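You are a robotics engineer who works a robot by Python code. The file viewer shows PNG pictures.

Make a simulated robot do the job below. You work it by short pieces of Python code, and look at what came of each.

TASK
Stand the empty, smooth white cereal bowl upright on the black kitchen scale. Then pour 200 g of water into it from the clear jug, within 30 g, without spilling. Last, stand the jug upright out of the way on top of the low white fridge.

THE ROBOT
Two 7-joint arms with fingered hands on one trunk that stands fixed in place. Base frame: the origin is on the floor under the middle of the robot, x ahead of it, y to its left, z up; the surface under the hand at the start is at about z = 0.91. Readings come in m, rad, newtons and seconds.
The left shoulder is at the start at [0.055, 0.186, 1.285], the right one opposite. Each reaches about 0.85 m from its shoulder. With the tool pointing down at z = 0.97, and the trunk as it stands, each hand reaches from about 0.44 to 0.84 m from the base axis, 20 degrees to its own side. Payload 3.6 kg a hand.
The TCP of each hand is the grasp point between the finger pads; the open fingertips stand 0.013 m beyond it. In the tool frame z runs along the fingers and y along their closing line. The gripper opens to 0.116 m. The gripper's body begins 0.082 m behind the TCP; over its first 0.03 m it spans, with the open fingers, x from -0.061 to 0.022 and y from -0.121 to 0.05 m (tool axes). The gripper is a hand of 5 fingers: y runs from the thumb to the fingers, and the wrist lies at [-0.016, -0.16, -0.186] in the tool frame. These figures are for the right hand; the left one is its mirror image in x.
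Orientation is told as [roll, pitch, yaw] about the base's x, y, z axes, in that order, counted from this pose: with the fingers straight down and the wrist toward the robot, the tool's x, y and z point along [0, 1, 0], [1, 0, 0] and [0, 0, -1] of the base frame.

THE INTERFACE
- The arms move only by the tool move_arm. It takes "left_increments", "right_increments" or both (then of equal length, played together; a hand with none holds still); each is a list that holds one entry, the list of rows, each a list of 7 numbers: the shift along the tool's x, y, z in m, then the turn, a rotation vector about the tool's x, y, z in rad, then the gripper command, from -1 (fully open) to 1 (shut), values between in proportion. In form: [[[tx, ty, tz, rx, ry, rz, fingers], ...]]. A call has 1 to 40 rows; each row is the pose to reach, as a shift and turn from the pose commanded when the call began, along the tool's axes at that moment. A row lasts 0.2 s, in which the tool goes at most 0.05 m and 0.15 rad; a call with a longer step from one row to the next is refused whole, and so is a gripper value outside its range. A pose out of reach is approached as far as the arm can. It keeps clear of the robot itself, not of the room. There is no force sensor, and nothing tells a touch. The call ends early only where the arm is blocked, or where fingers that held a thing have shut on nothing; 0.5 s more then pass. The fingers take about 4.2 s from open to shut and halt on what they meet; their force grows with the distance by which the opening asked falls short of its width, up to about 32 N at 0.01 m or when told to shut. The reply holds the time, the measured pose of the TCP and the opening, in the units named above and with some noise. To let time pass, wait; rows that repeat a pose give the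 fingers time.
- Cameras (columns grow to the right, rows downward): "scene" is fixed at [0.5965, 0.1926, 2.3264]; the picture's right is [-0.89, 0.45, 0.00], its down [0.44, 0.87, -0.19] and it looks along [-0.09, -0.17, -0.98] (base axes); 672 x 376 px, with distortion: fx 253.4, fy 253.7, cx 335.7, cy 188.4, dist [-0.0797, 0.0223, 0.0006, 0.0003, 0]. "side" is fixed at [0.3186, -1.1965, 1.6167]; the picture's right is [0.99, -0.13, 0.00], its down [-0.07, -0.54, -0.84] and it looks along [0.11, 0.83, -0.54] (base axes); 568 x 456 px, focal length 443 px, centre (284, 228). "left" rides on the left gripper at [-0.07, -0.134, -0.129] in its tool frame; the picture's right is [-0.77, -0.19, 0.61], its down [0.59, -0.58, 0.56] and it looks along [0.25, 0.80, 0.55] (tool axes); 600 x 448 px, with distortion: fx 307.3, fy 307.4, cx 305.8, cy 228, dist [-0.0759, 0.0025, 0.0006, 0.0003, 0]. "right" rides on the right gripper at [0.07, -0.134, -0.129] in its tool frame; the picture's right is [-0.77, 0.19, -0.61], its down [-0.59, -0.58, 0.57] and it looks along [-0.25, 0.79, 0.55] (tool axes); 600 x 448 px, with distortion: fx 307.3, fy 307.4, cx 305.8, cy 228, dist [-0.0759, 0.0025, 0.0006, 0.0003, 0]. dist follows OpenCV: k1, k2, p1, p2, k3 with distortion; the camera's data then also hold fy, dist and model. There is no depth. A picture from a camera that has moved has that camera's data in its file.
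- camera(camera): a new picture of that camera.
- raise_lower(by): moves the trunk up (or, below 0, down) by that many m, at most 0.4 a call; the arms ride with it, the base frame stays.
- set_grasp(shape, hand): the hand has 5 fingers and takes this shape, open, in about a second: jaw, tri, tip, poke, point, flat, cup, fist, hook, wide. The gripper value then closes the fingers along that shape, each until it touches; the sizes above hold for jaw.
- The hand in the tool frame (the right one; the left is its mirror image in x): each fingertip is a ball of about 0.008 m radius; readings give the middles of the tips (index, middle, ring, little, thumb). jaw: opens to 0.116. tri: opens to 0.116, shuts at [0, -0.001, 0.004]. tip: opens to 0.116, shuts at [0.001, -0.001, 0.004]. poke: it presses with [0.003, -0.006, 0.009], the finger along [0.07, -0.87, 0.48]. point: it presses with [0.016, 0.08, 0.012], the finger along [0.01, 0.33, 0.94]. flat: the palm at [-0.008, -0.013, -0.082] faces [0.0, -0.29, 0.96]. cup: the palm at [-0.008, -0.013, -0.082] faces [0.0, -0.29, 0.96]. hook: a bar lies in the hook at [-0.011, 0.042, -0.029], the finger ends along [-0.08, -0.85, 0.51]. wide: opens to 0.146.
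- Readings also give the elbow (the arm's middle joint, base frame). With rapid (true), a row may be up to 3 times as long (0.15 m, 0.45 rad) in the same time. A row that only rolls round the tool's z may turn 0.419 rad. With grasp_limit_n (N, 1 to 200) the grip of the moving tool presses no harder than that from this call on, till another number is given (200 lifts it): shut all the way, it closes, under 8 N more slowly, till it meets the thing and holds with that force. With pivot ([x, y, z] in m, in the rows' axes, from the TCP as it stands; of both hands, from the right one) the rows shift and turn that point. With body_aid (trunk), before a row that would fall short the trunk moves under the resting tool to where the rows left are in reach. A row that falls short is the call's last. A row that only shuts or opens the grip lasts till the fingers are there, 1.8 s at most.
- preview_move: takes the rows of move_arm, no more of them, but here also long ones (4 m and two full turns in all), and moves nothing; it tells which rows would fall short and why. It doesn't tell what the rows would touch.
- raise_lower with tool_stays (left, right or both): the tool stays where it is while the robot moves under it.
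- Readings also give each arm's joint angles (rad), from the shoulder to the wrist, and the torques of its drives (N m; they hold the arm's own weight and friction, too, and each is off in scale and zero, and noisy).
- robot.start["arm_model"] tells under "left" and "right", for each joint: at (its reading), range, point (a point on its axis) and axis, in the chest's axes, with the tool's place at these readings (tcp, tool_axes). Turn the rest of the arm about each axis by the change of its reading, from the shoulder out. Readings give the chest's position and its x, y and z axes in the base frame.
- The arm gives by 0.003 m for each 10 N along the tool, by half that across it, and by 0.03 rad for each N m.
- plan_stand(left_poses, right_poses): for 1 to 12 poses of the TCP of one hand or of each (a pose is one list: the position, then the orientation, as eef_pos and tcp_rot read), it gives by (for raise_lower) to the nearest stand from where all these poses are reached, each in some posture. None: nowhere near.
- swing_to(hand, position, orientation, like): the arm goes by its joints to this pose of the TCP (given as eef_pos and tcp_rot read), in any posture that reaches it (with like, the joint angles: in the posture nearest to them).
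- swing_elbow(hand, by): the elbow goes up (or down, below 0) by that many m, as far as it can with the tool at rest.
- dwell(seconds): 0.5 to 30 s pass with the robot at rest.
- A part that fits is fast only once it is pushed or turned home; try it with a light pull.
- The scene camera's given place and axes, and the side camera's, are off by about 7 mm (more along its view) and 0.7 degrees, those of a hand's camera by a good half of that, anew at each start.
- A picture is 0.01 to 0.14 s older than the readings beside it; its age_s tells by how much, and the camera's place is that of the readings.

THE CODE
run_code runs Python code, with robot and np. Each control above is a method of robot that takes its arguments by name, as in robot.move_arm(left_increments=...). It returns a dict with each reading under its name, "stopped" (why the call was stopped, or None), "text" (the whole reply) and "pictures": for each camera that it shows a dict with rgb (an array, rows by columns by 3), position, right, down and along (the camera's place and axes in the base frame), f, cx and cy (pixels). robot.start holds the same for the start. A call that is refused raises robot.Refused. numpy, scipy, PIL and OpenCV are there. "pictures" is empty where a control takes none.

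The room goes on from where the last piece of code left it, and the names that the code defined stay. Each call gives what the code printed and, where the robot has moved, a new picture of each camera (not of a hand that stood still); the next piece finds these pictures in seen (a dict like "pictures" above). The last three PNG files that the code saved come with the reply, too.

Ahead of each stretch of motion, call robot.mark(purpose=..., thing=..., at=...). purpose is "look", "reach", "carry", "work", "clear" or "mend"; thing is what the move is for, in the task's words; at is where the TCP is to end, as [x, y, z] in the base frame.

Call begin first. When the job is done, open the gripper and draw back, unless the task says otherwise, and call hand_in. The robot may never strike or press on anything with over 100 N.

Request:
begin()

```text
The code runs in /workdir/runs/start0.
time: 0.0
left_eef_pos: [0.6021, -0.0064, 1.3766]
left_tcp_rot: [0.0, -0.001, -0.001]
left_finger_gap: 0.116
left_shape: jaw
left_fingertips: [[-0.0087, 0.0665, 0.0058], [0.01, 0.0659, 0.0049], [0.0284, 0.0665, 0.0001], [0.0434, 0.0657, -0.0205], [0.0003, -0.0667, 0.0043]]
left_joint angles: [1.682, 0.312, -0.284, 1.335, 0.435, -2.011, 0.639]
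left_joint torques: [18.21, 4.47, 2.69, 2.29, -0.99, 0.86, 0.01]
left_elbow: [0.3644, 0.1619, 1.3318]
right_eef_pos: [0.3468, -0.4771, 1.2692]
right_tcp_rot: [0.0, 0.0, 0.0]
right_finger_gap: 0.1158
right_shape: jaw
right_fingertips: [[0.0086, 0.0661, 0.0049], [-0.0106, 0.0664, 0.0053], [-0.0277, 0.0663, 0.0005], [-0.0442, 0.0666, -0.0201], [0.0, -0.0674, 0.0038]]
right_joint angles: [-0.148, 1.335, 1.138, 1.939, 1.529, -1.702, 0.134]
right_joint torques: [3.12, 13.27, 5.88, 0.11, -0.24, 1.33, 0.13]
right_elbow: [0.0207, -0.5006, 1.2174]
trunk travel left (down, up): [-0.458, 0.304]
chest position: [0.0144, -0.0002, 1.2665]
chest axes: [[0.9989, -0.0004, -0.0471], [0.0004, 1.0, 0.0004], [0.0471, -0.0004, 0.9989]]
at 0 s; pictures: scene, right, left, side
```

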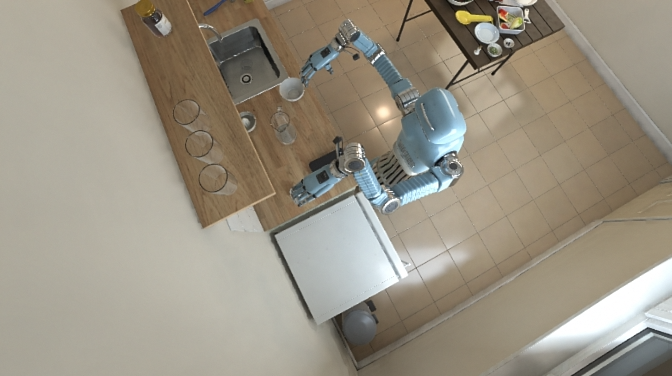

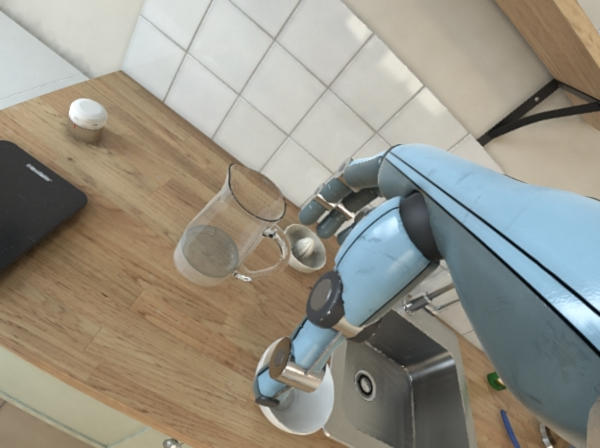

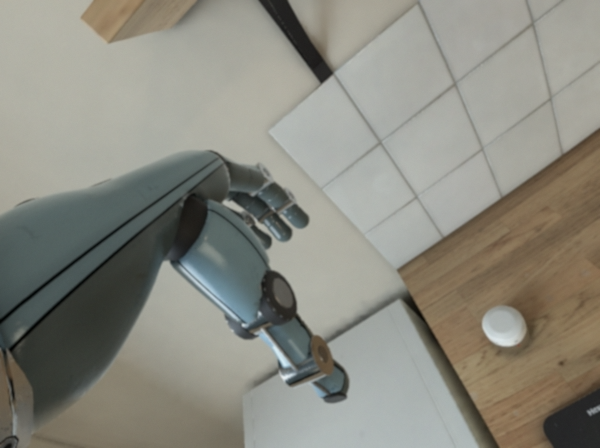

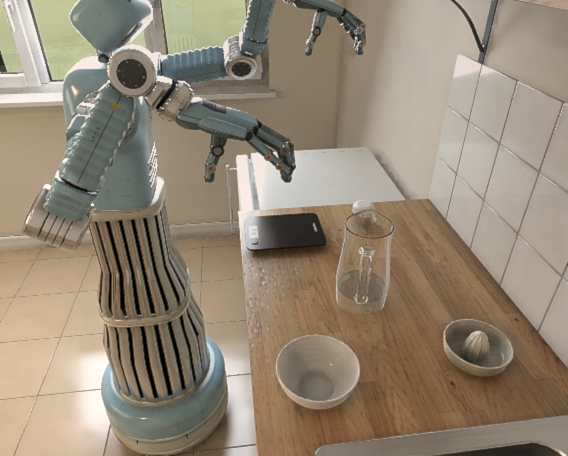

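```python
import cv2, json
from PIL import Image
S=robot.start
print(S.keys())
for k,p in S['pictures'].items():
    print(k,{a:(b if a!='rgb' else b.shape) for a,b in p.items()})
print(json.dumps(S['arm_model'],default=str))
def up(p,name,box=None,s=3):
    im=Image.fromarray(p['rgb'])
    if box: im=im.crop(box)
    im=im.resize((im.width*s,im.height*s),Image.BICUBIC); im.save(name)
P=S['pictures']
up(P['side'],'a.png',(220,130,568,456),4)
up(P['scene'],'b.png',(170,50,430,340),4)
up(P['right'],'c.png',(0,60,400,448),3)
print([m for m in dir(robot) if not m.startswith('_')])
```

```text
dict_keys(['stopped', 'text', 'time', 'left_eef_pos', 'left_tcp_rot', 'left_finger_gap', 'left_shape', 'left_fingertips', 'left_joint angles', 'left_joint torques', 'left_elbow', 'right_eef_pos', 'right_tcp_rot', 'right_finger_gap', 'right_shape', 'right_fingertips', 'right_joint angles', 'right_joint torques', 'right_elbow', 'trunk travel left (down, up)', 'chest position', 'chest axes', 'pictures', 'arm_model'])
scene {'position': array([0.5965, 0.1926, 2.3264]), 'right': array([-0.8916,  0.4528,  0.    ]), 'down': array([ 0.4443,  0.8748, -0.1933]), 'along': array([-0.0875, -0.1724, -0.9811]), 'f': 253.4, 'cx': 335.7, 'cy': 188.4, 'fy': 253.7, 'dist': array([-0.0797,  0.0223,  0.0006,  0.0003,  0.    ]), 'model': 'radial', 'age_s': 0.033, 'rgb': (376, 672, 3)}
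right {'position': array([ 0.2127, -0.4085,  1.4002]), 'right': array([ 0.1871, -0.7688,  0.6114]), 'down': array([-0.5772, -0.5897, -0.5649]), 'along': array([ 0.7948, -0.2473, -0.5542]), 'f': 307.3, 'cx': 305.8, 'cy': 228.0, 'fy': 307.4, 'dist': array([-0.0759,  0.0025,  0.0006,  0.0003,  0.    ]), 'model': 'radial', 'age_s': 0.019, 'rgb': (448, 600, 3)}
left {'position': array([ 0.4678, -0.0751,  1.506 ]), 'right': array([-0.1863, -0.7693, -0.611 ]), 'down': array([-0.5769,  0.5891, -0.5658]), 'along': array([ 0.7954,  0.2471, -0.5536]), 'f': 307.3, 'cx': 305.8, 'cy': 228.0, 'fy': 307.4, 'dist': array([-0.0759,  0.0025,  0.0006,  0.0003,  0.    ]), 'model': 'radial', 'age_s': 0.016, 'rgb': (448, 600, 3)}
side {'position': array([ 0.3186, -1.1965,  1.6167]), 'right': array([ 0.9917, -0.1283,  0.    ]), 'down': array([-0.0692, -0.5354, -0.8417]), 'along': array([ 0.108 ,  0.8348, -0.5399]), 'f': 443.1, 'cx': 284.0, 'cy': 228.0, 'age_s': 0.026, 'rgb': (456, 568, 3)}
{"left": {"at": [1.68337, 0.31276, -0.28449, 1.3343, 0.43529, -2.00975, 0.63879], "range": [[-1.15192, 2.96706], [-0.40143, 2.56563], [-2.56563, 2.56563], [0.03491, 2.51327], [-2.86234, 2.86234], [-2.00713, 2.00713], [-3.00197, 3.00197]], "point": [[0.0197, 0.1251, 0.0001], [0.0396, 0.1865, 0.0214], [0.1326, 0.1845, 0.0318], [0.3466, 0.1639, 0.0803], [0.3876, 0.1174, 0.1544], [0.4133, 0.0118, 0.3173], [0.4558, 0.0117, 0.2825]], "axis": [[0.0001, -0.9555, -0.2951], [-0.1125, -0.2933, 0.9494], [-0.9936, 0.021, -0.1113], [0.0438, -0.8351, -0.5484], [-0.1312, 0.5393, -0.8318], [-0.3779, -0.8029, -0.461], [-0.7738, 0.0006, 0.6334]], "slides": [false, false, false, false, false, false, false], "tcp": [0.582, -0.0046, 0.1388], "tool_axes": [[0.0003, 1.0, -0.0005], [0.9989, -0.0003, 0.047], [0.047, -0.0005, -0.9989]]},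 "right": {"at": [-0.14905, 1.33483, 1.13813, 1.93976, 1.52804, -1.701, 0.13422], "range": [[-1.15192, 2.96706], [-0.40143, 2.56563], [-2.56563, 2.56563], [0.03491, 2.51327], [-2.86234, 2.86234], [-2.00713, 2.00713], [-3.00197, 3.00197]], "point": [[0.0197, -0.1241, 0.0002], [0.0167, -0.192, 0.0004], [0.0096, -0.2829, -0.0209], [0.0085, -0.5017, -0.047], [0.0601, -0.5183, 0.033], [0.1623, -0.4923, 0.198], [0.2049, -0.4923, 0.1632]], "axis": [[-0.0001, -0.9552, 0.2959], [-0.989, 0.0439, 0.1416], [-0.0758, -0.9707, -0.2281], [-0.8444, -0.0592, 0.5324], [0.522, 0.1328, 0.8426], [0.0844, -0.991, 0.1039], [0.7738, -0.0005, -0.6334]], "slides": [false, false, false, false, false, false, false], "tcp": [0.331, -0.4762, 0.0194], "tool_axes": [[0.0004, 1.0, -0.0003], [0.9989, -0.0004, 0.0471], [0.0471, -0.0003, -0.9989]]}}
['Refused', 'start']
at 0 s; pictures: a.png, b.png, c.png
```

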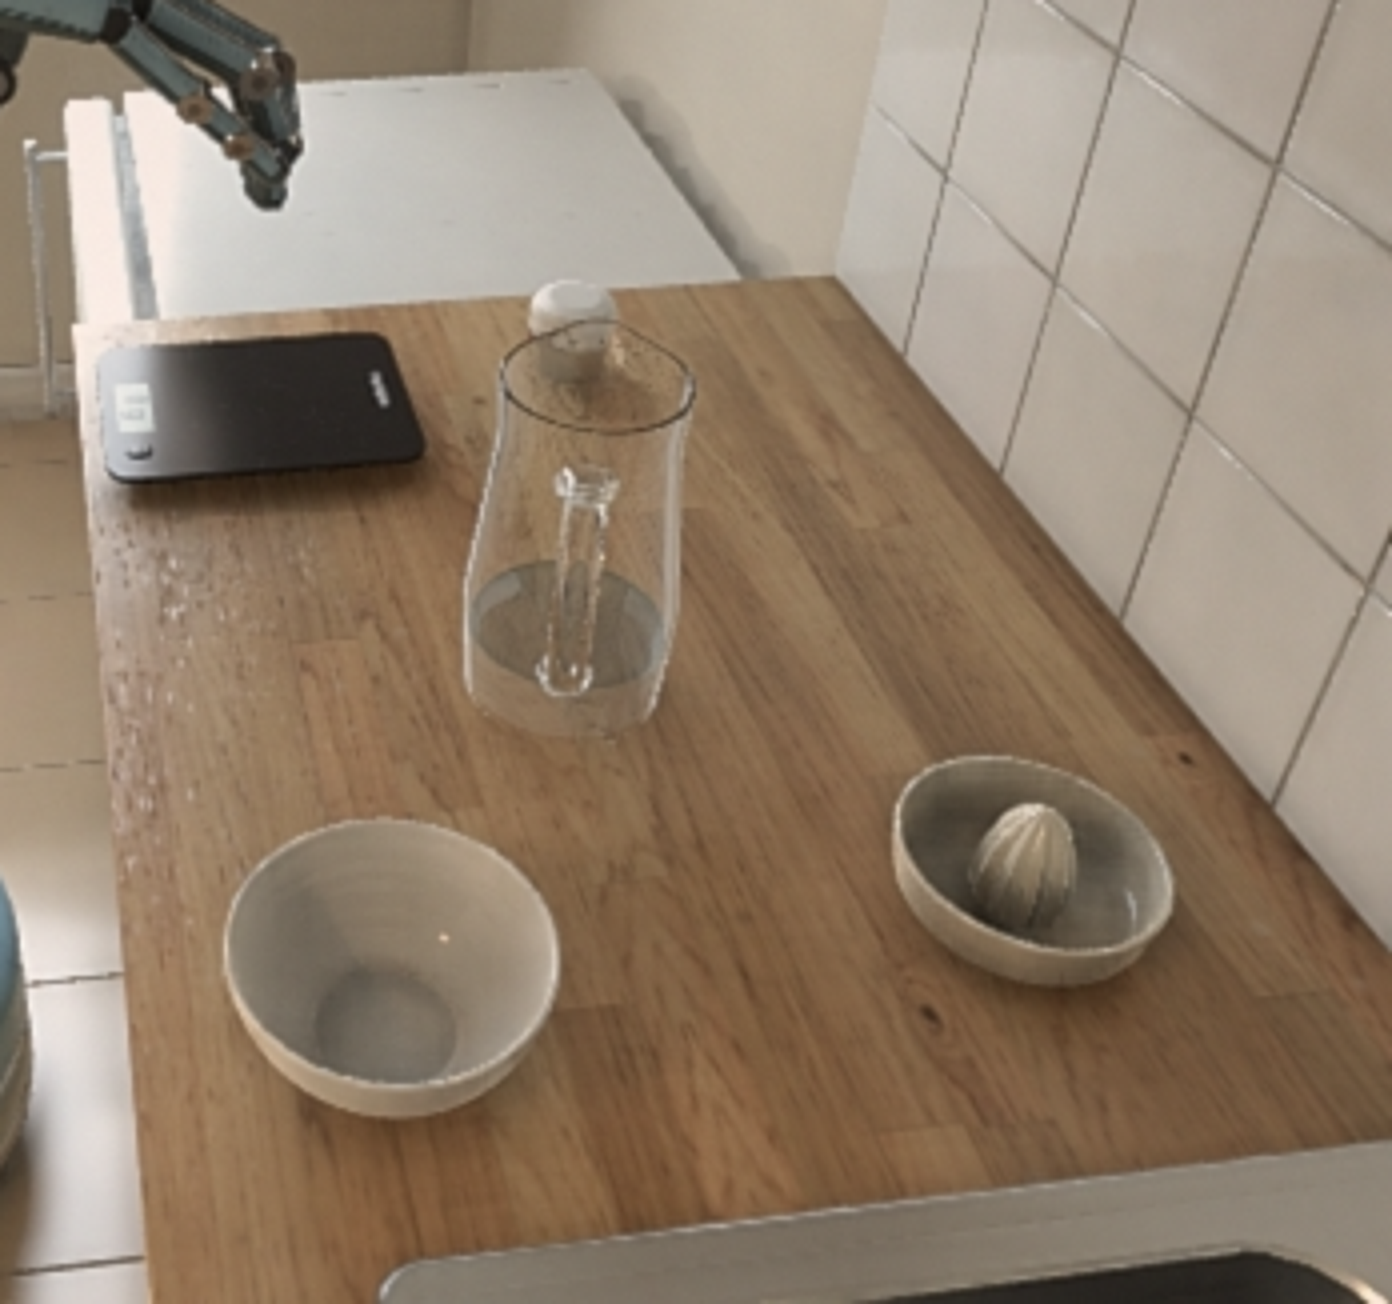

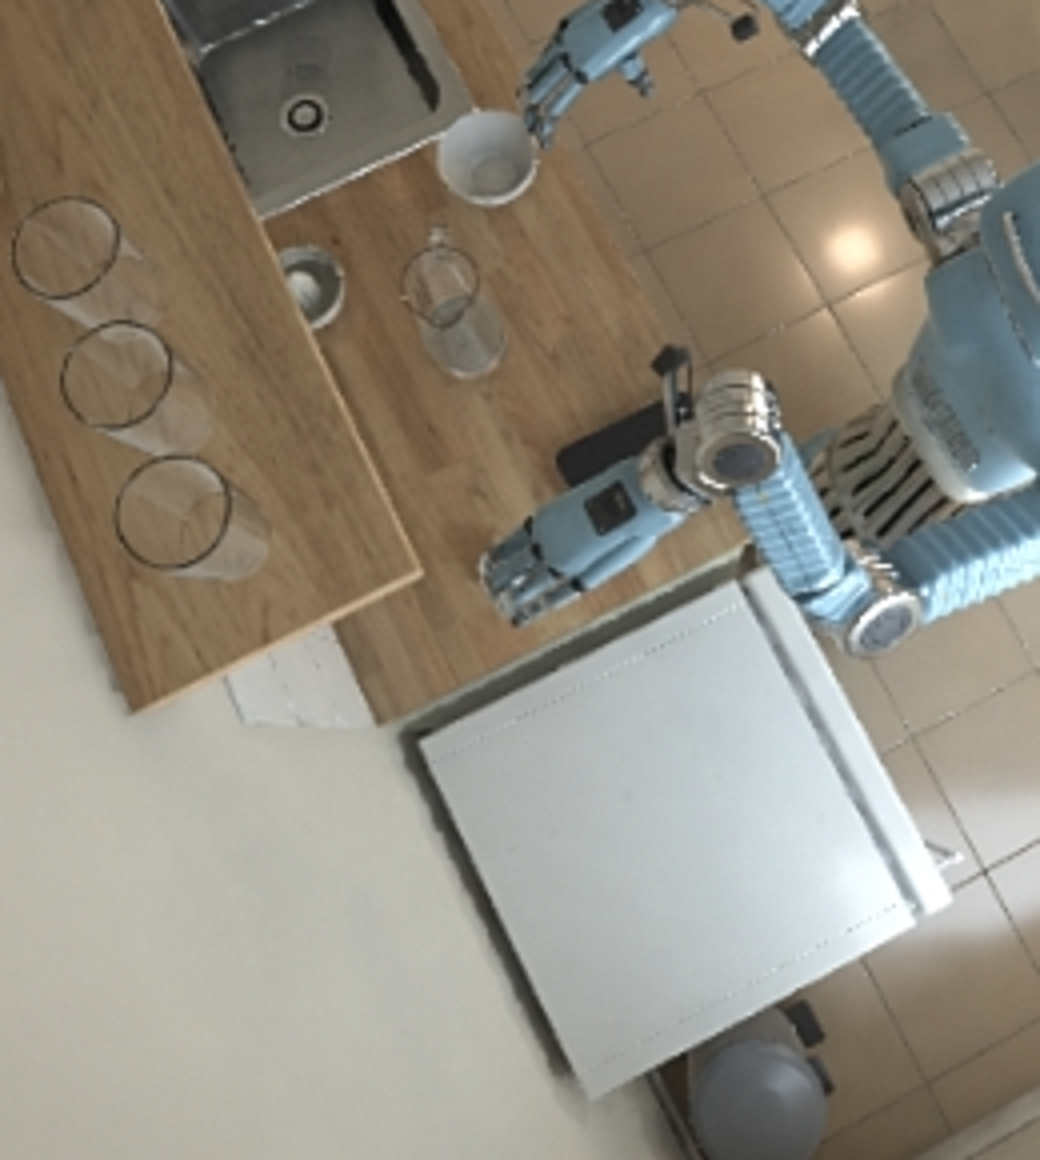

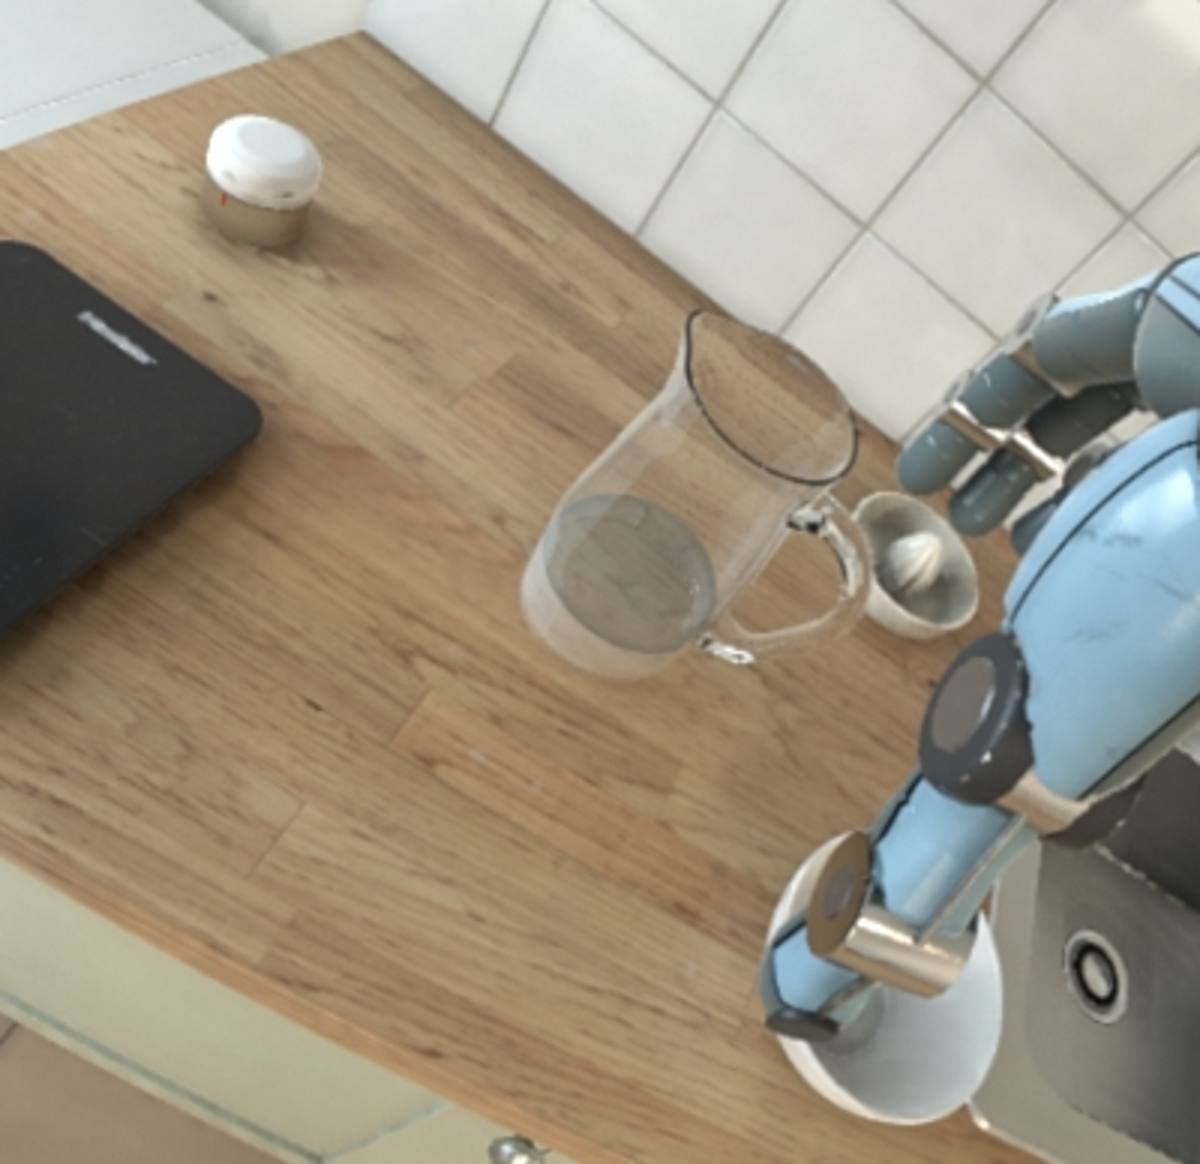

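```python
from scipy.spatial.transform import Rotation as Rot
from scipy.optimize import least_squares
np.set_printoptions(precision=4,suppress=True,linewidth=150)
def K(p): return np.array([[p['f'],0,p['cx']],[0,p.get('fy',p['f']),p['cy']],[0,0,1.]])
def D(p): return np.array(p.get('dist',np.zeros(5)),float)
def RC(p): return np.array([p['right'],p['down'],p['along']])
def ray(p,uv):
    n=cv2.undistortPointsIter(np.array(uv,float).reshape(-1,1,2),K(p),D(p),None,None,(3,100,1e-9)).reshape(-1,2)
    d=np.c_[n,np.ones(len(n))]@RC(p); d/=np.linalg.norm(d,axis=1)[:,None]
    return d[0] if np.ndim(uv)==1 else d
def proj(p,X):
    X=np.array(X,float); one=X.ndim==1
    c=(X.reshape(-1,3)-p['position'])@RC(p).T
    uv=cv2.projectPoints(c.reshape(-1,1,3),np.zeros(3),np.zeros(3),K(p),D(p))[0].reshape(-1,2)
    return uv[0] if one else uv
def onz(p,uv,z):
    d=ray(p,uv); o=p['position']
    t=(z-o[2])/d[...,2]
    return o+d*(t[...,None] if d.ndim>1 else t)
def tri(*obs):
    A=np.zeros((3,3));b=np.zeros(3)
    for p,uv in obs:
        d=ray(p,uv);M=np.eye(3)-np.outer(d,d);A+=M;b+=M@p['position']
    X=np.linalg.solve(A,b)
    return X,[np.round(proj(p,X)-uv,1) for p,uv in obs]
sd,sc,rt,lf=P['side'],P['scene'],P['right'],P['left']
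a=lambda x,y:(220+x/4-.5,130+y/4-.5)
b=lambda x,y:(170+x/4-.5,50+y/4-.5)
c=lambda x,y:(x/3-.5,60+y/3-.5)
print('counter back-left corner',tri((sd,a(836,277)),(sc,b(379,727)),(rt,c(364,30)),(lf,(397,270))))
print('counter front-left corner',onz(sd,a(73,325),.91),onz(sc,b(750,545),.91))
print('fridge far back',tri((sd,a(586,68)),(sc,b(591,1099))))
print('fridge far front',tri((sd,a(66,102)),(sc,b(952,902))))
print('fridge near back',tri((lf,(400,298)),(sc,b(420,741))))
print('spout',tri((sd,a(595,320)),(sc,b(445,328)),(rt,c(695,311))))
print('juicer tip',tri((sd,a(1036,805)),(rt,c(938,540))))
print('timer',tri((sd,a(572,297)),(rt,c(266,148)),(lf,(505,326))))
for q in [(100,350),(385,332),(428,458),(105,482)]: print('scale',onz(sd,a(*q),.93))
for q in [(420,741),(591,1099),(952,902),(765,566)]: print('fridge',onz(sc,b(*q),.85))
up(sd,'a.png',(320,195,410,325),10)
up(rt,'b.png',(160,150,310,300),8)
up(sd,'c.png',(235,200,335,260),12)
```

```text
counter back-left corner (array([ 0.9329, -0.0099,  0.9331]), [array([-2.5, -2.6]), array([-0.2,  1.5]), array([3. , 4.5]), array([ 1.2, -1.1])])
counter front-left corner [0.3286 0.0145 0.91  ] [ 0.3547 -0.0149  0.91  ]
fridge far back (array([0.8986, 0.5551, 0.875 ]), [array([-1.4,  0.1]), array([-1.1,  0.3])])
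fridge far front (array([0.3366, 0.5548, 0.8678]), [array([-1.1, -0.2]), array([-0.8,  0.3])])
fridge near back (array([0.8922, 0.0237, 0.8958]), [array([ 0.4, -1.1]), array([0.4, 0.2])])
spout (array([ 0.6058, -0.3915,  1.1364]), [array([-0.7, -3. ]), array([0.8, 1.9]), array([7. , 5.8])])
juicer tip (array([ 0.7842, -0.6219,  0.9784]), [array([ 2.1, -2.7]), array([-0.9,  2.7])])
timer (array([ 0.6875, -0.1083,  0.9814]), [array([-0.9, -1. ]), array([1.5, 2.7]), array([-2.3, -0.7])])
scale [ 0.3468 -0.0592  0.93  ]
scale [ 0.5627 -0.0606  0.93  ]
scale [ 0.5602 -0.2294  0.93  ]
scale [ 0.341  -0.2293  0.93  ]
fridge [0.9031 0.016  0.85  ]
fridge [0.8981 0.5627 0.85  ]
fridge [0.3289 0.5599 0.85  ]
fridge [0.3395 0.0144 0.85  ]
at 0 s; pictures: a.png, b.png, c.png
```

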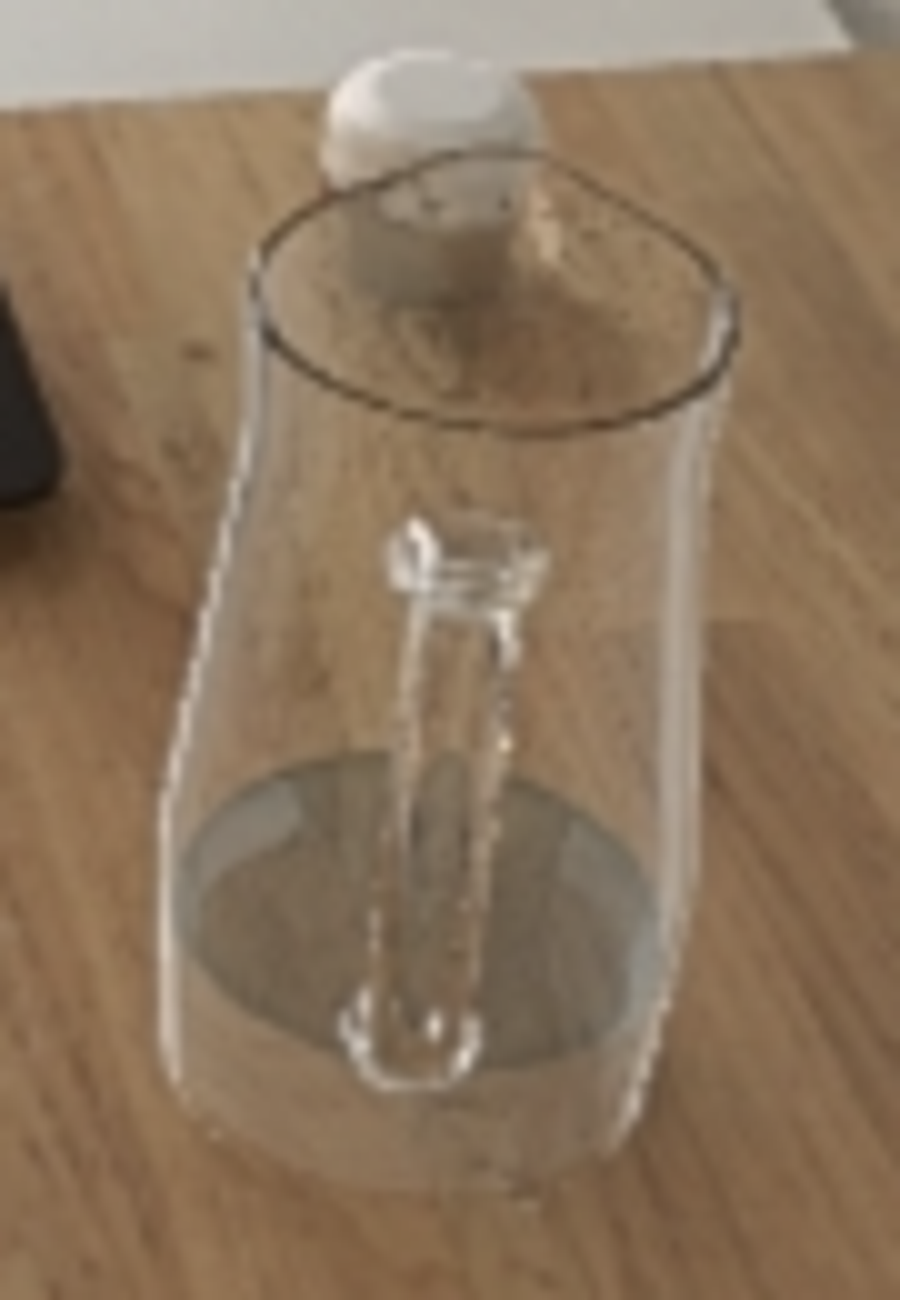

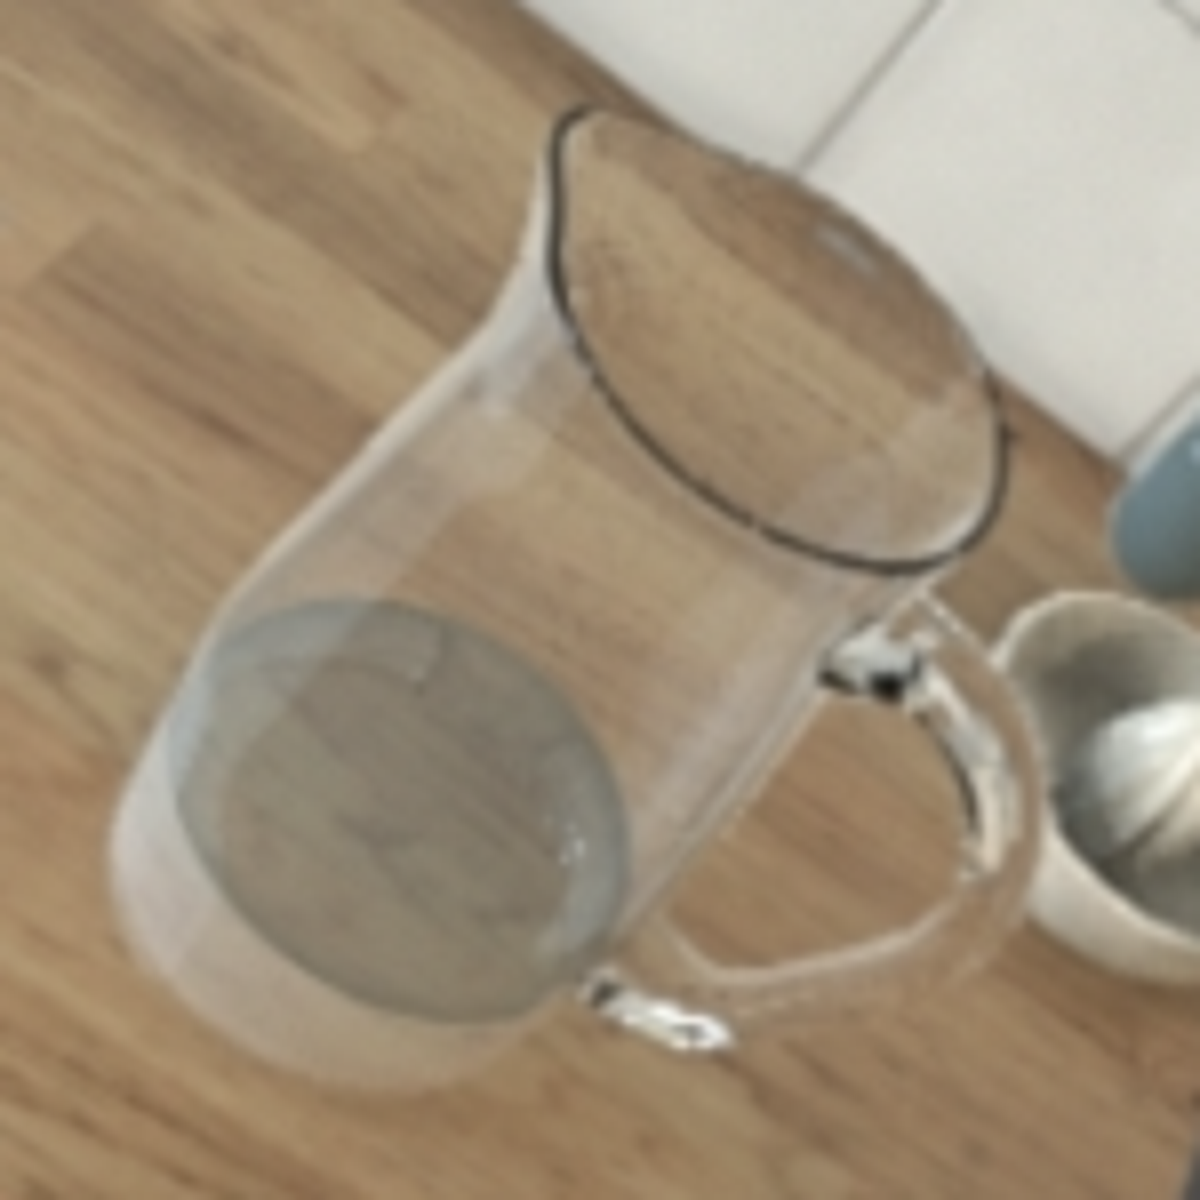

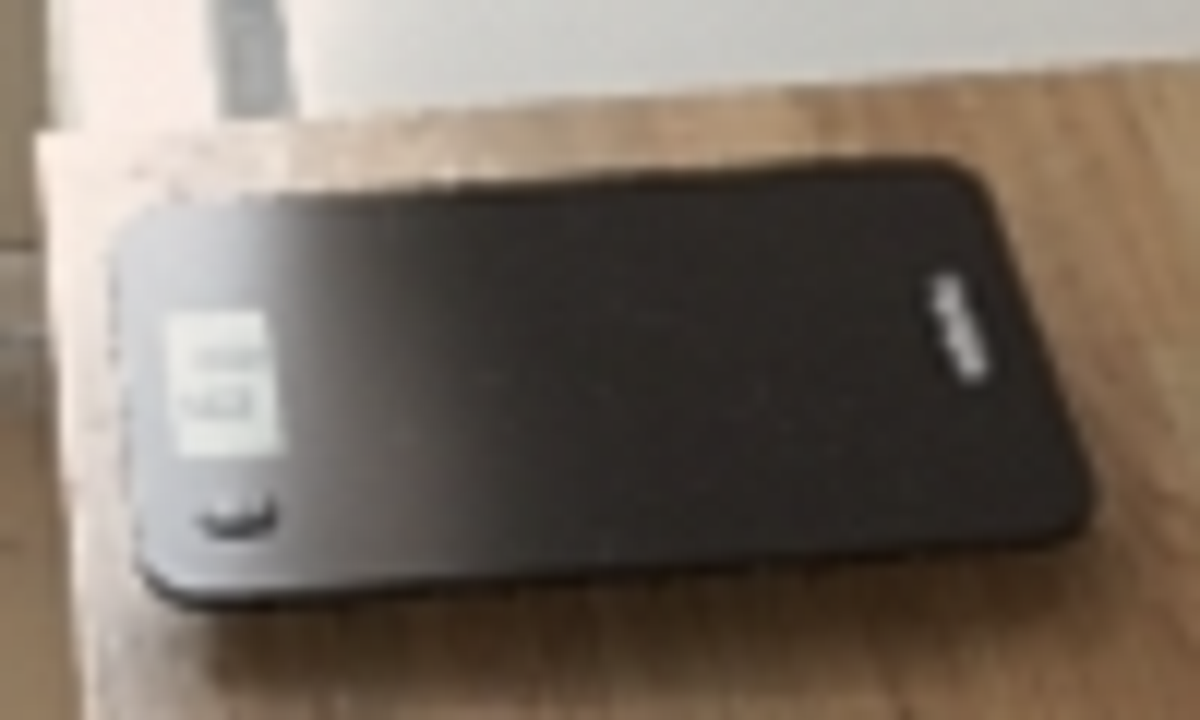

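```python
def avg(cam,n=6):
    ps=[robot.camera(camera=cam)['pictures'][cam] for _ in range(n)]
    p=dict(ps[0]); p['rgb']=np.mean([q['rgb'] for q in ps],0).round().astype(np.uint8)
    for k in ['position','right','down','along']: p[k]=np.mean([q[k] for q in ps],0)
    return p
A0={k:avg(k) for k in ['side','scene','right','left']}
def ortho(p,z,x0=.28,x1=1.0,y0=-.95,y1=.1,res=.001):
    xs=np.arange(x1,x0,-res);ys=np.arange(y1,y0,-res)
    X,Y=np.meshgrid(xs,ys,indexing='ij')
    c=(np.c_[X.ravel(),Y.ravel(),np.full(X.size,z)]-p['position'])@RC(p).T
    x=c[:,0]/c[:,2];y=c[:,1]/c[:,2];k1,k2,p1,p2,k3=D(p);r2=x*x+y*y;g=1+k1*r2+k2*r2*r2
    u=(x*g+2*p1*x*y+p2*(r2+2*x*x))*p['f']+p['cx'];v=(y*g+p1*(r2+2*y*y)+2*p2*x*y)*p.get('fy',p['f'])+p['cy']
    u[(c[:,2]<=0)|(r2>3)]=-99
    return cv2.remap(p['rgb'],u.reshape(X.shape).astype('f4'),v.reshape(X.shape).astype('f4'),cv2.INTER_CUBIC)
O={k:ortho(p,.91) for k,p in A0.items()}
Image.fromarray(np.vstack([O['side'],O['right']])).save('a.png')
Image.fromarray(np.vstack([O['scene'],O['left']])).save('b.png')
up(A0['side'],'c.png',(100,0,400,200),5)
```

```text
at 0 s; pictures: a.png, b.png, c.png
```

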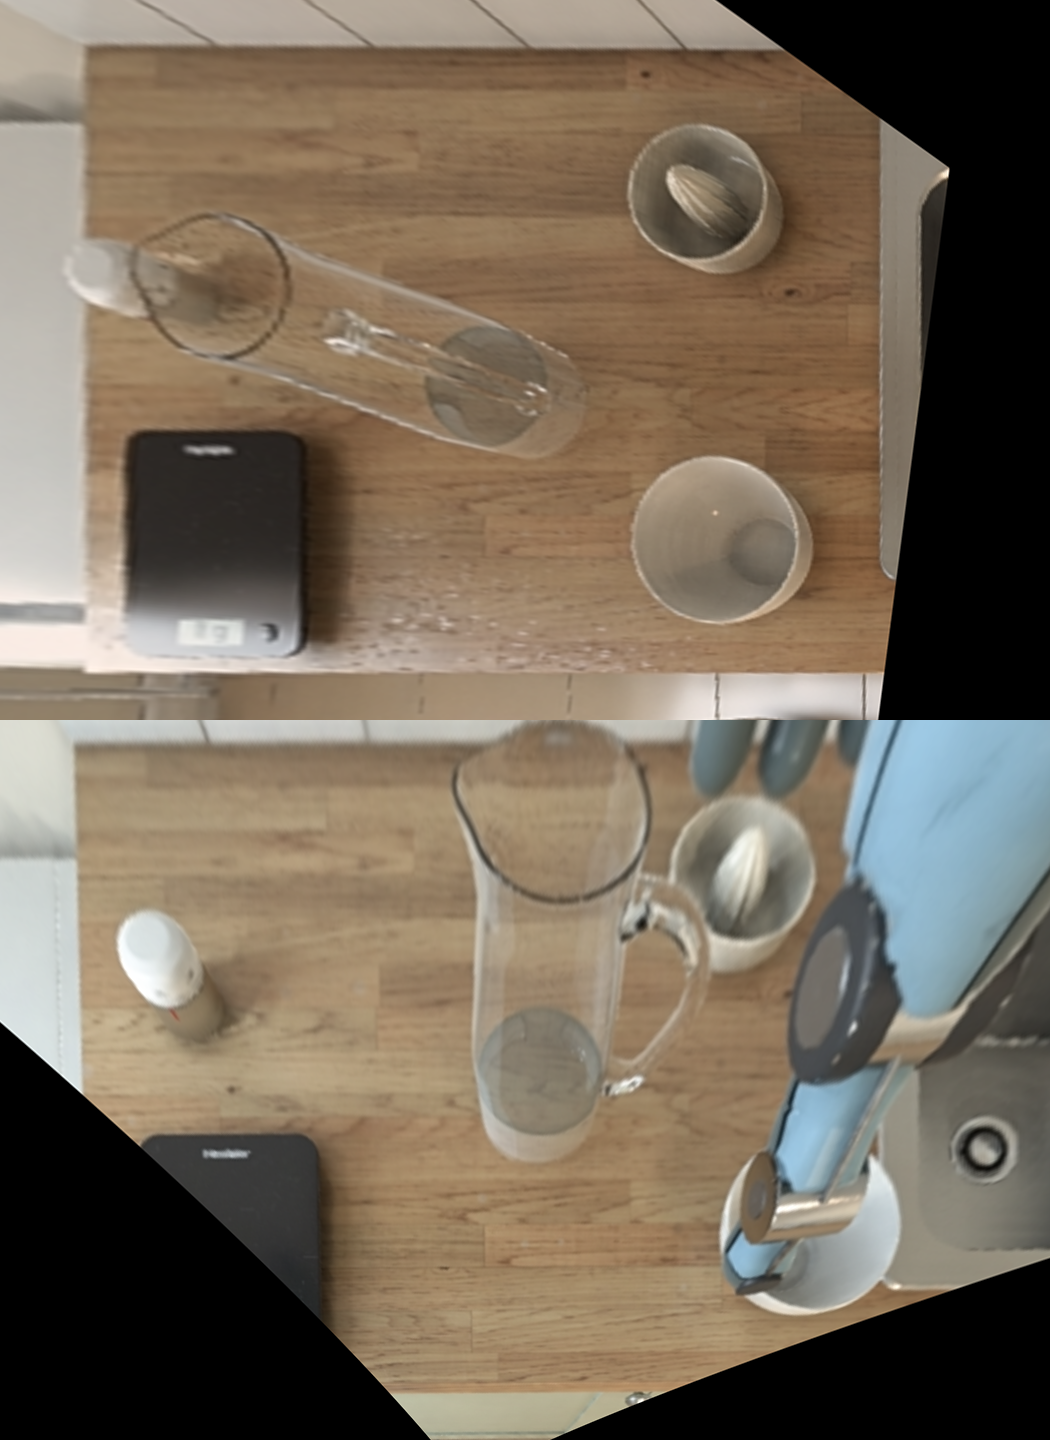

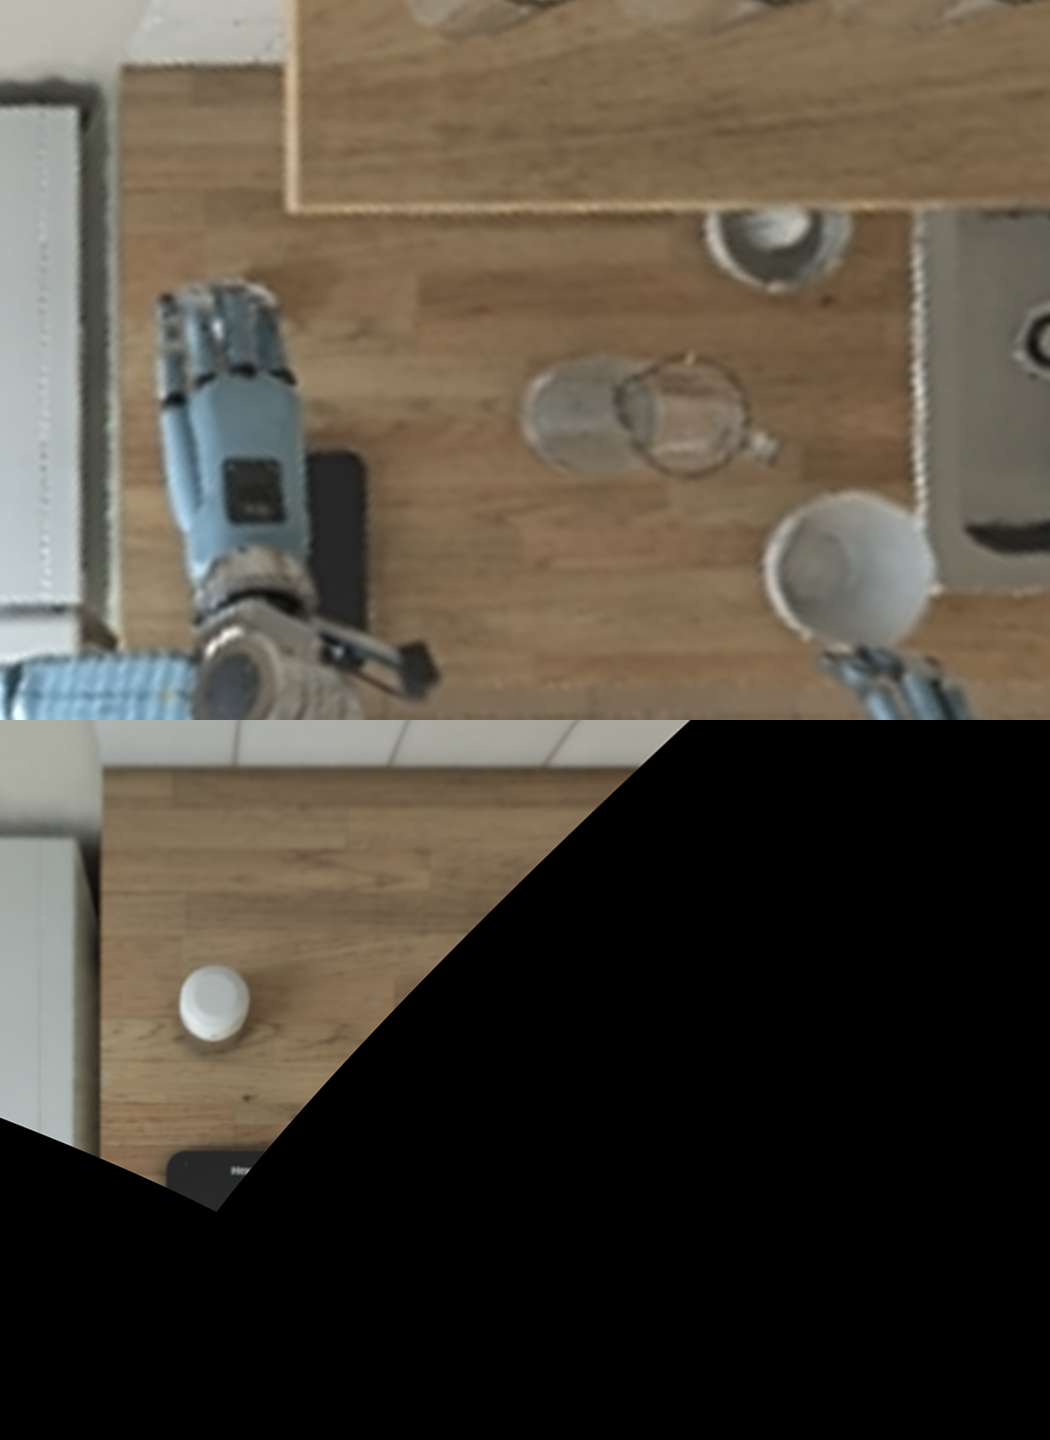

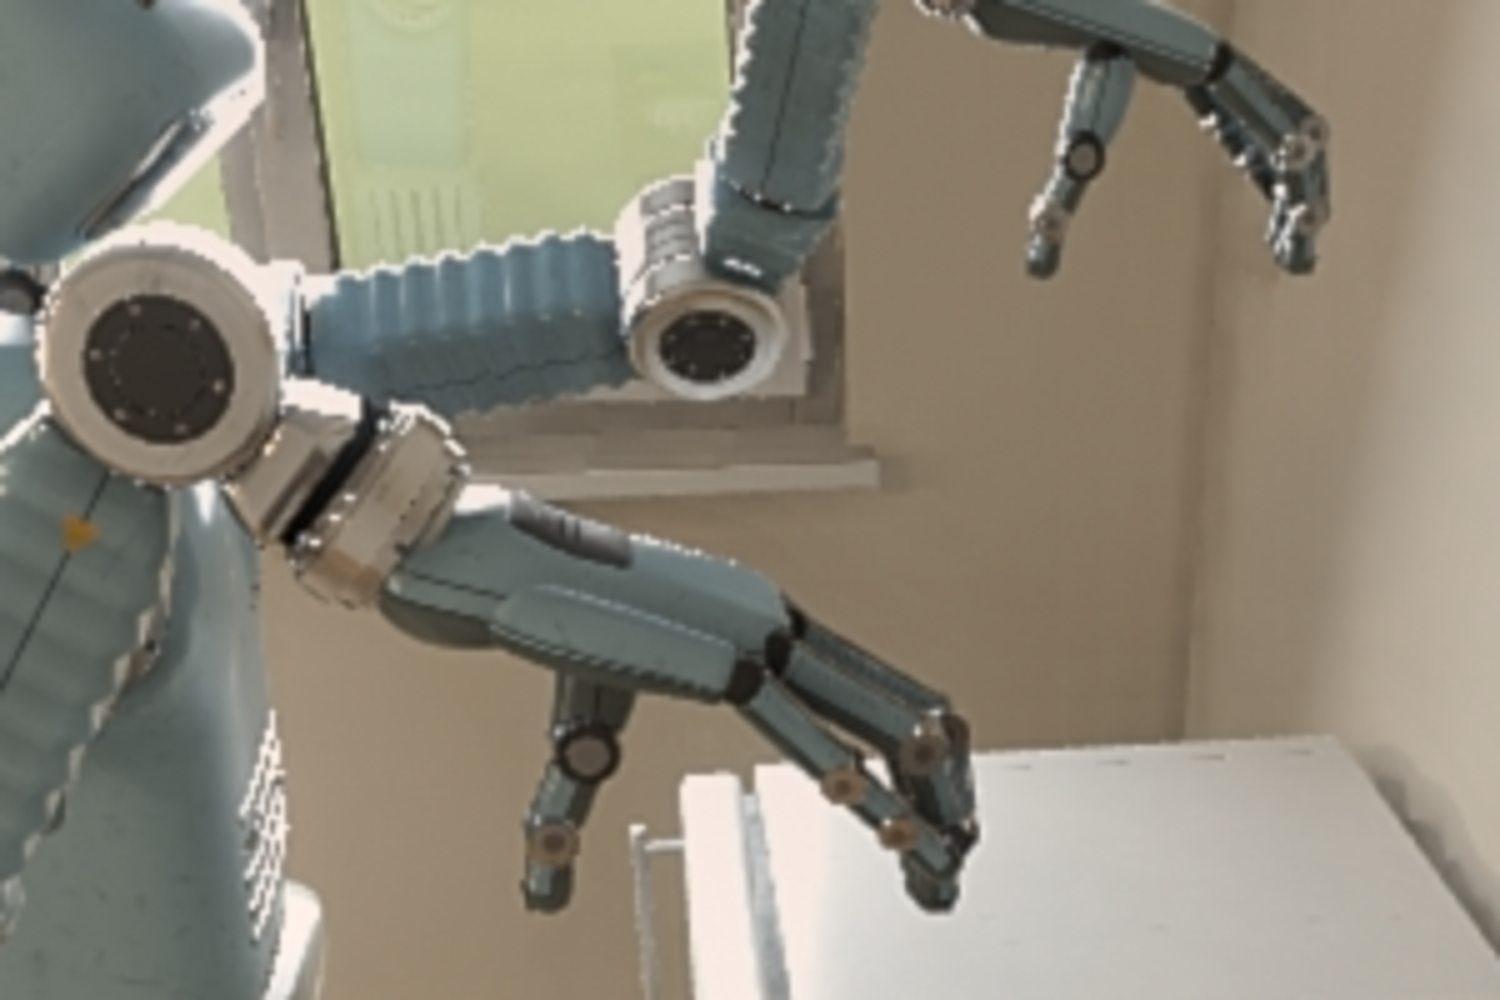

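```python
R0=np.array([[0,1,0],[1,0,0],[0,0,-1.]]).T
def rpy2R(r): return Rot.from_euler('xyz',r).as_matrix()@R0
def R2rpy(R): return Rot.from_matrix(R@R0.T).as_euler('xyz')
def o2w(c,r,z=.91): return np.array([1-r*.001,.1-c*.001,z])
def hp(im,s=1.3):
    g=cv2.cvtColor(im,cv2.COLOR_RGB2GRAY).astype('f4'); return cv2.GaussianBlur(g,(0,0),s)-cv2.GaussianBlur(g,(0,0),8)
def woodmask(im):
    h=cv2.cvtColor(cv2.GaussianBlur(im,(0,0),2),cv2.COLOR_RGB2HSV); return (h[...,1]>72)&(h[...,0]>8)&(h[...,0]<22)&(h[...,2]>70)
M={k:woodmask(O[k]).astype('u1') for k in O}
cv2.fillPoly(M['side'],[np.array([[120,200],[260,200],[600,350],[590,470],[480,470],[130,360]])],0)
cv2.fillPoly(M['right'],[np.array([[440,0],[720,0],[720,380],[620,450],[460,450]])],0)
M['scene'][:220,280:]=0
def match(k1,k2,off,s=1.3,w=35,thr=.6):
    H1,H2=hp(O[k1],s),hp(O[k2],s);out=[]
    for r in range(w+45,720-w-45,30):
        for c_ in range(w+45,1050-w-70,30):
            if M[k1][r-w:r+w,c_-w:c_+w].mean()<.99: continue
            r2,c2=r+off[1],c_+off[0]
            if M[k2][r2-w:r2+w,c2-w:c2+w].mean()<.97: continue
            m=22
            T=cv2.matchTemplate(H2[r2-w-m:r2+w+m,c2-w-m:c2+w+m],H1[r-w:r+w,c_-w:c_+w],cv2.TM_CCOEFF_NORMED)
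            i,j=np.unravel_index(T.argmax(),T.shape)
            if T.max()>thr and 0<i<2*m and 0<j<2*m: out.append(((c_,r),(c2+j-m,r2+i-m),T.max()))
    return out
feats=[]
for k1,k2,off,s in [('side','right',(0,-10),1.3),('right','left',(20,15),1.3),('side','scene',(36,12),2.5),('side','left',(15,0),1.5),('right','scene',(38,22),2.5)]:
    m=match(k1,k2,off,s);print(k1,k2,len(m))
    for u,v,_ in m: feats.append({k1:proj(A0[k1],o2w(*u)),k2:proj(A0[k2],o2w(*v))})
for f in [dict(side=(86,45),right=(74,22),scene=(121,66),left=(103,47)),dict(side=(235,381),right=(232,369),left=(247,378)),dict(side=(791,293),right=(790,275),scene=(827,300))]:
    for _ in range(3): feats.append({k:proj(A0[k],o2w(*v)) for k,v in f.items()})
lines=[('xb',0,dict(side=[(100,45),(770,50)],right=[(90,22),(440,24)],scene=[(130,66),(275,65)],left=[(110,47),(630,48)])),
       ('xf',0,dict(side=[(100,672),(870,672)],scene=[(480,684),(800,682)])),
       ('yl',1,dict(side=[(86,60),(86,660)],right=[(75,40),(84,370)],scene=[(121,80),(123,640)],left=[(103,60),(100,420)]))]
def corr(p,d):
    q=dict(p);Rm=Rot.from_rotvec(d[3:]).as_matrix()
    q['position']=p['position']+d[:3]
    for k in['right','down','along']:q[k]=Rm@p[k]
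    return q
names=['side','scene','right','left']
tipW=lambda h,i:np.array(S[h+'_eef_pos'])+rpy2R(S[h+'_tcp_rot'])@np.array(S[h+'_fingertips'][i])
known=[('side',tipW('right',4),(100+548/5-.5,890/5-.5)),('side',tipW('left',4),(100+1043/5-.5,261/5-.5))]
free=[dict(side=a(586,68),scene=b(591,1099)),dict(side=a(66,102),scene=b(952,902)),dict(side=a(595,320),scene=proj(A0['scene'],o2w(617,402)),right=proj(A0['right'],o2w(456,55)))]
def res(x):
    C={k:corr(A0[k],x[6*i:6*i+6]) for i,k in enumerate(names)};z=x[24];r=[]
    for i,k in enumerate(names):
        s=1 if i<2 else .6
        r+=list(x[6*i:6*i+3]/(.006*s))+list(x[6*i+3:6*i+6]/(.010*s))
    r.append((z-.91)/.005)
    for f in feats:
        W=np.array([onz(C[k],v,z)[:2] for k,v in f.items()]); r+=list(((W-W.mean(0))/[.0008,.0015]).ravel())
    for j,(n,ax,d) in enumerate(lines):
        for k,vs in d.items():
            for v in vs: r.append((onz(C[k],proj(A0[k],o2w(*v)),z)[ax]-x[25+j])/.0015)
    for k,X,uv in known: r+=list((proj(C[k],X)-uv)/.7)
    for f in free: r+=list(np.ravel([proj(C[k],tri(*[(C[k2],np.array(v2)) for k2,v2 in f.items()])[0])-v for k,v in f.items()])/1.)
    return np.array(r)
x0=np.r_[np.zeros(24),.91,.95,.33,0]
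sol=least_squares(res,x0,loss='soft_l1',x_scale=.01)
print(sol.x[:24].reshape(4,6),sol.x[24:],np.median(abs(sol.fun)))
C0={k:corr(A0[k],sol.x[6*i:6*i+6]) for i,k in enumerate(names)}
print([(proj(C0[k],X)-uv,proj(A0[k],X)-uv) for k,X,uv in known])
for f in free: print(tri(*[(C0[k2],np.array(v2)) for k2,v2 in f.items()]))
for h in['right','left']: print([proj(C0[h],tipW(h,i)).round(0) for i in range(5)])
```

```text
side right 30
right left 26
side scene 46
side left 28
right scene 68
[[ 0.0028  0.0037  0.0016 -0.0078  0.002   0.0013]
 [ 0.0027  0.0023 -0.0043  0.0148 -0.0078 -0.0053]
 [ 0.0008 -0.0004 -0.0026 -0.0081  0.0165 -0.0092]
 [-0.0048 -0.0015 -0.0008  0.0041  0.0016  0.0042]] [0.9091 0.9468 0.3292 0.0001] 0.17896004700927262
[(array([ 0.0765, -0.1679]), array([0.951 , 1.5864])), (array([-0.1454,  0.9533]), array([-0.0911,  4.0996]))]
(array([0.9152, 0.587 , 0.8474]), [array([0.1, 0. ]), array([ 0.1, -0. ])])
(array([0.3418, 0.5885, 0.8385]), [array([0.3, 0.1]), array([ 0.2, -0.1])])
(array([ 0.609 , -0.3859,  1.1214]), [array([-0.7, -0.4]), array([-0.5, -0. ]), array([-0.6,  0.7])])
[array([308., 216.]), array([325., 230.]), array([345., 239.]), array([377., 237.]), array([271., 383.])]
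[array([303., 219.]), array([285., 232.]), array([265., 241.]), array([234., 239.]), array([334., 379.])]
at 0 s; pictures: none, as the robot has not moved
```

```python
CAL={k:sol.x[6*i:6*i+6].copy() for i,k in enumerate(names)}
up(A0['side'],'a.png',(268,325,368,415),10)
up(A0['right'],'b.png',(240,325,350,445),9)
up(A0['scene'],'c.png',(260,70,315,150),14)
```

```text
at 0 s; pictures: a.png, b.png, c.png
```

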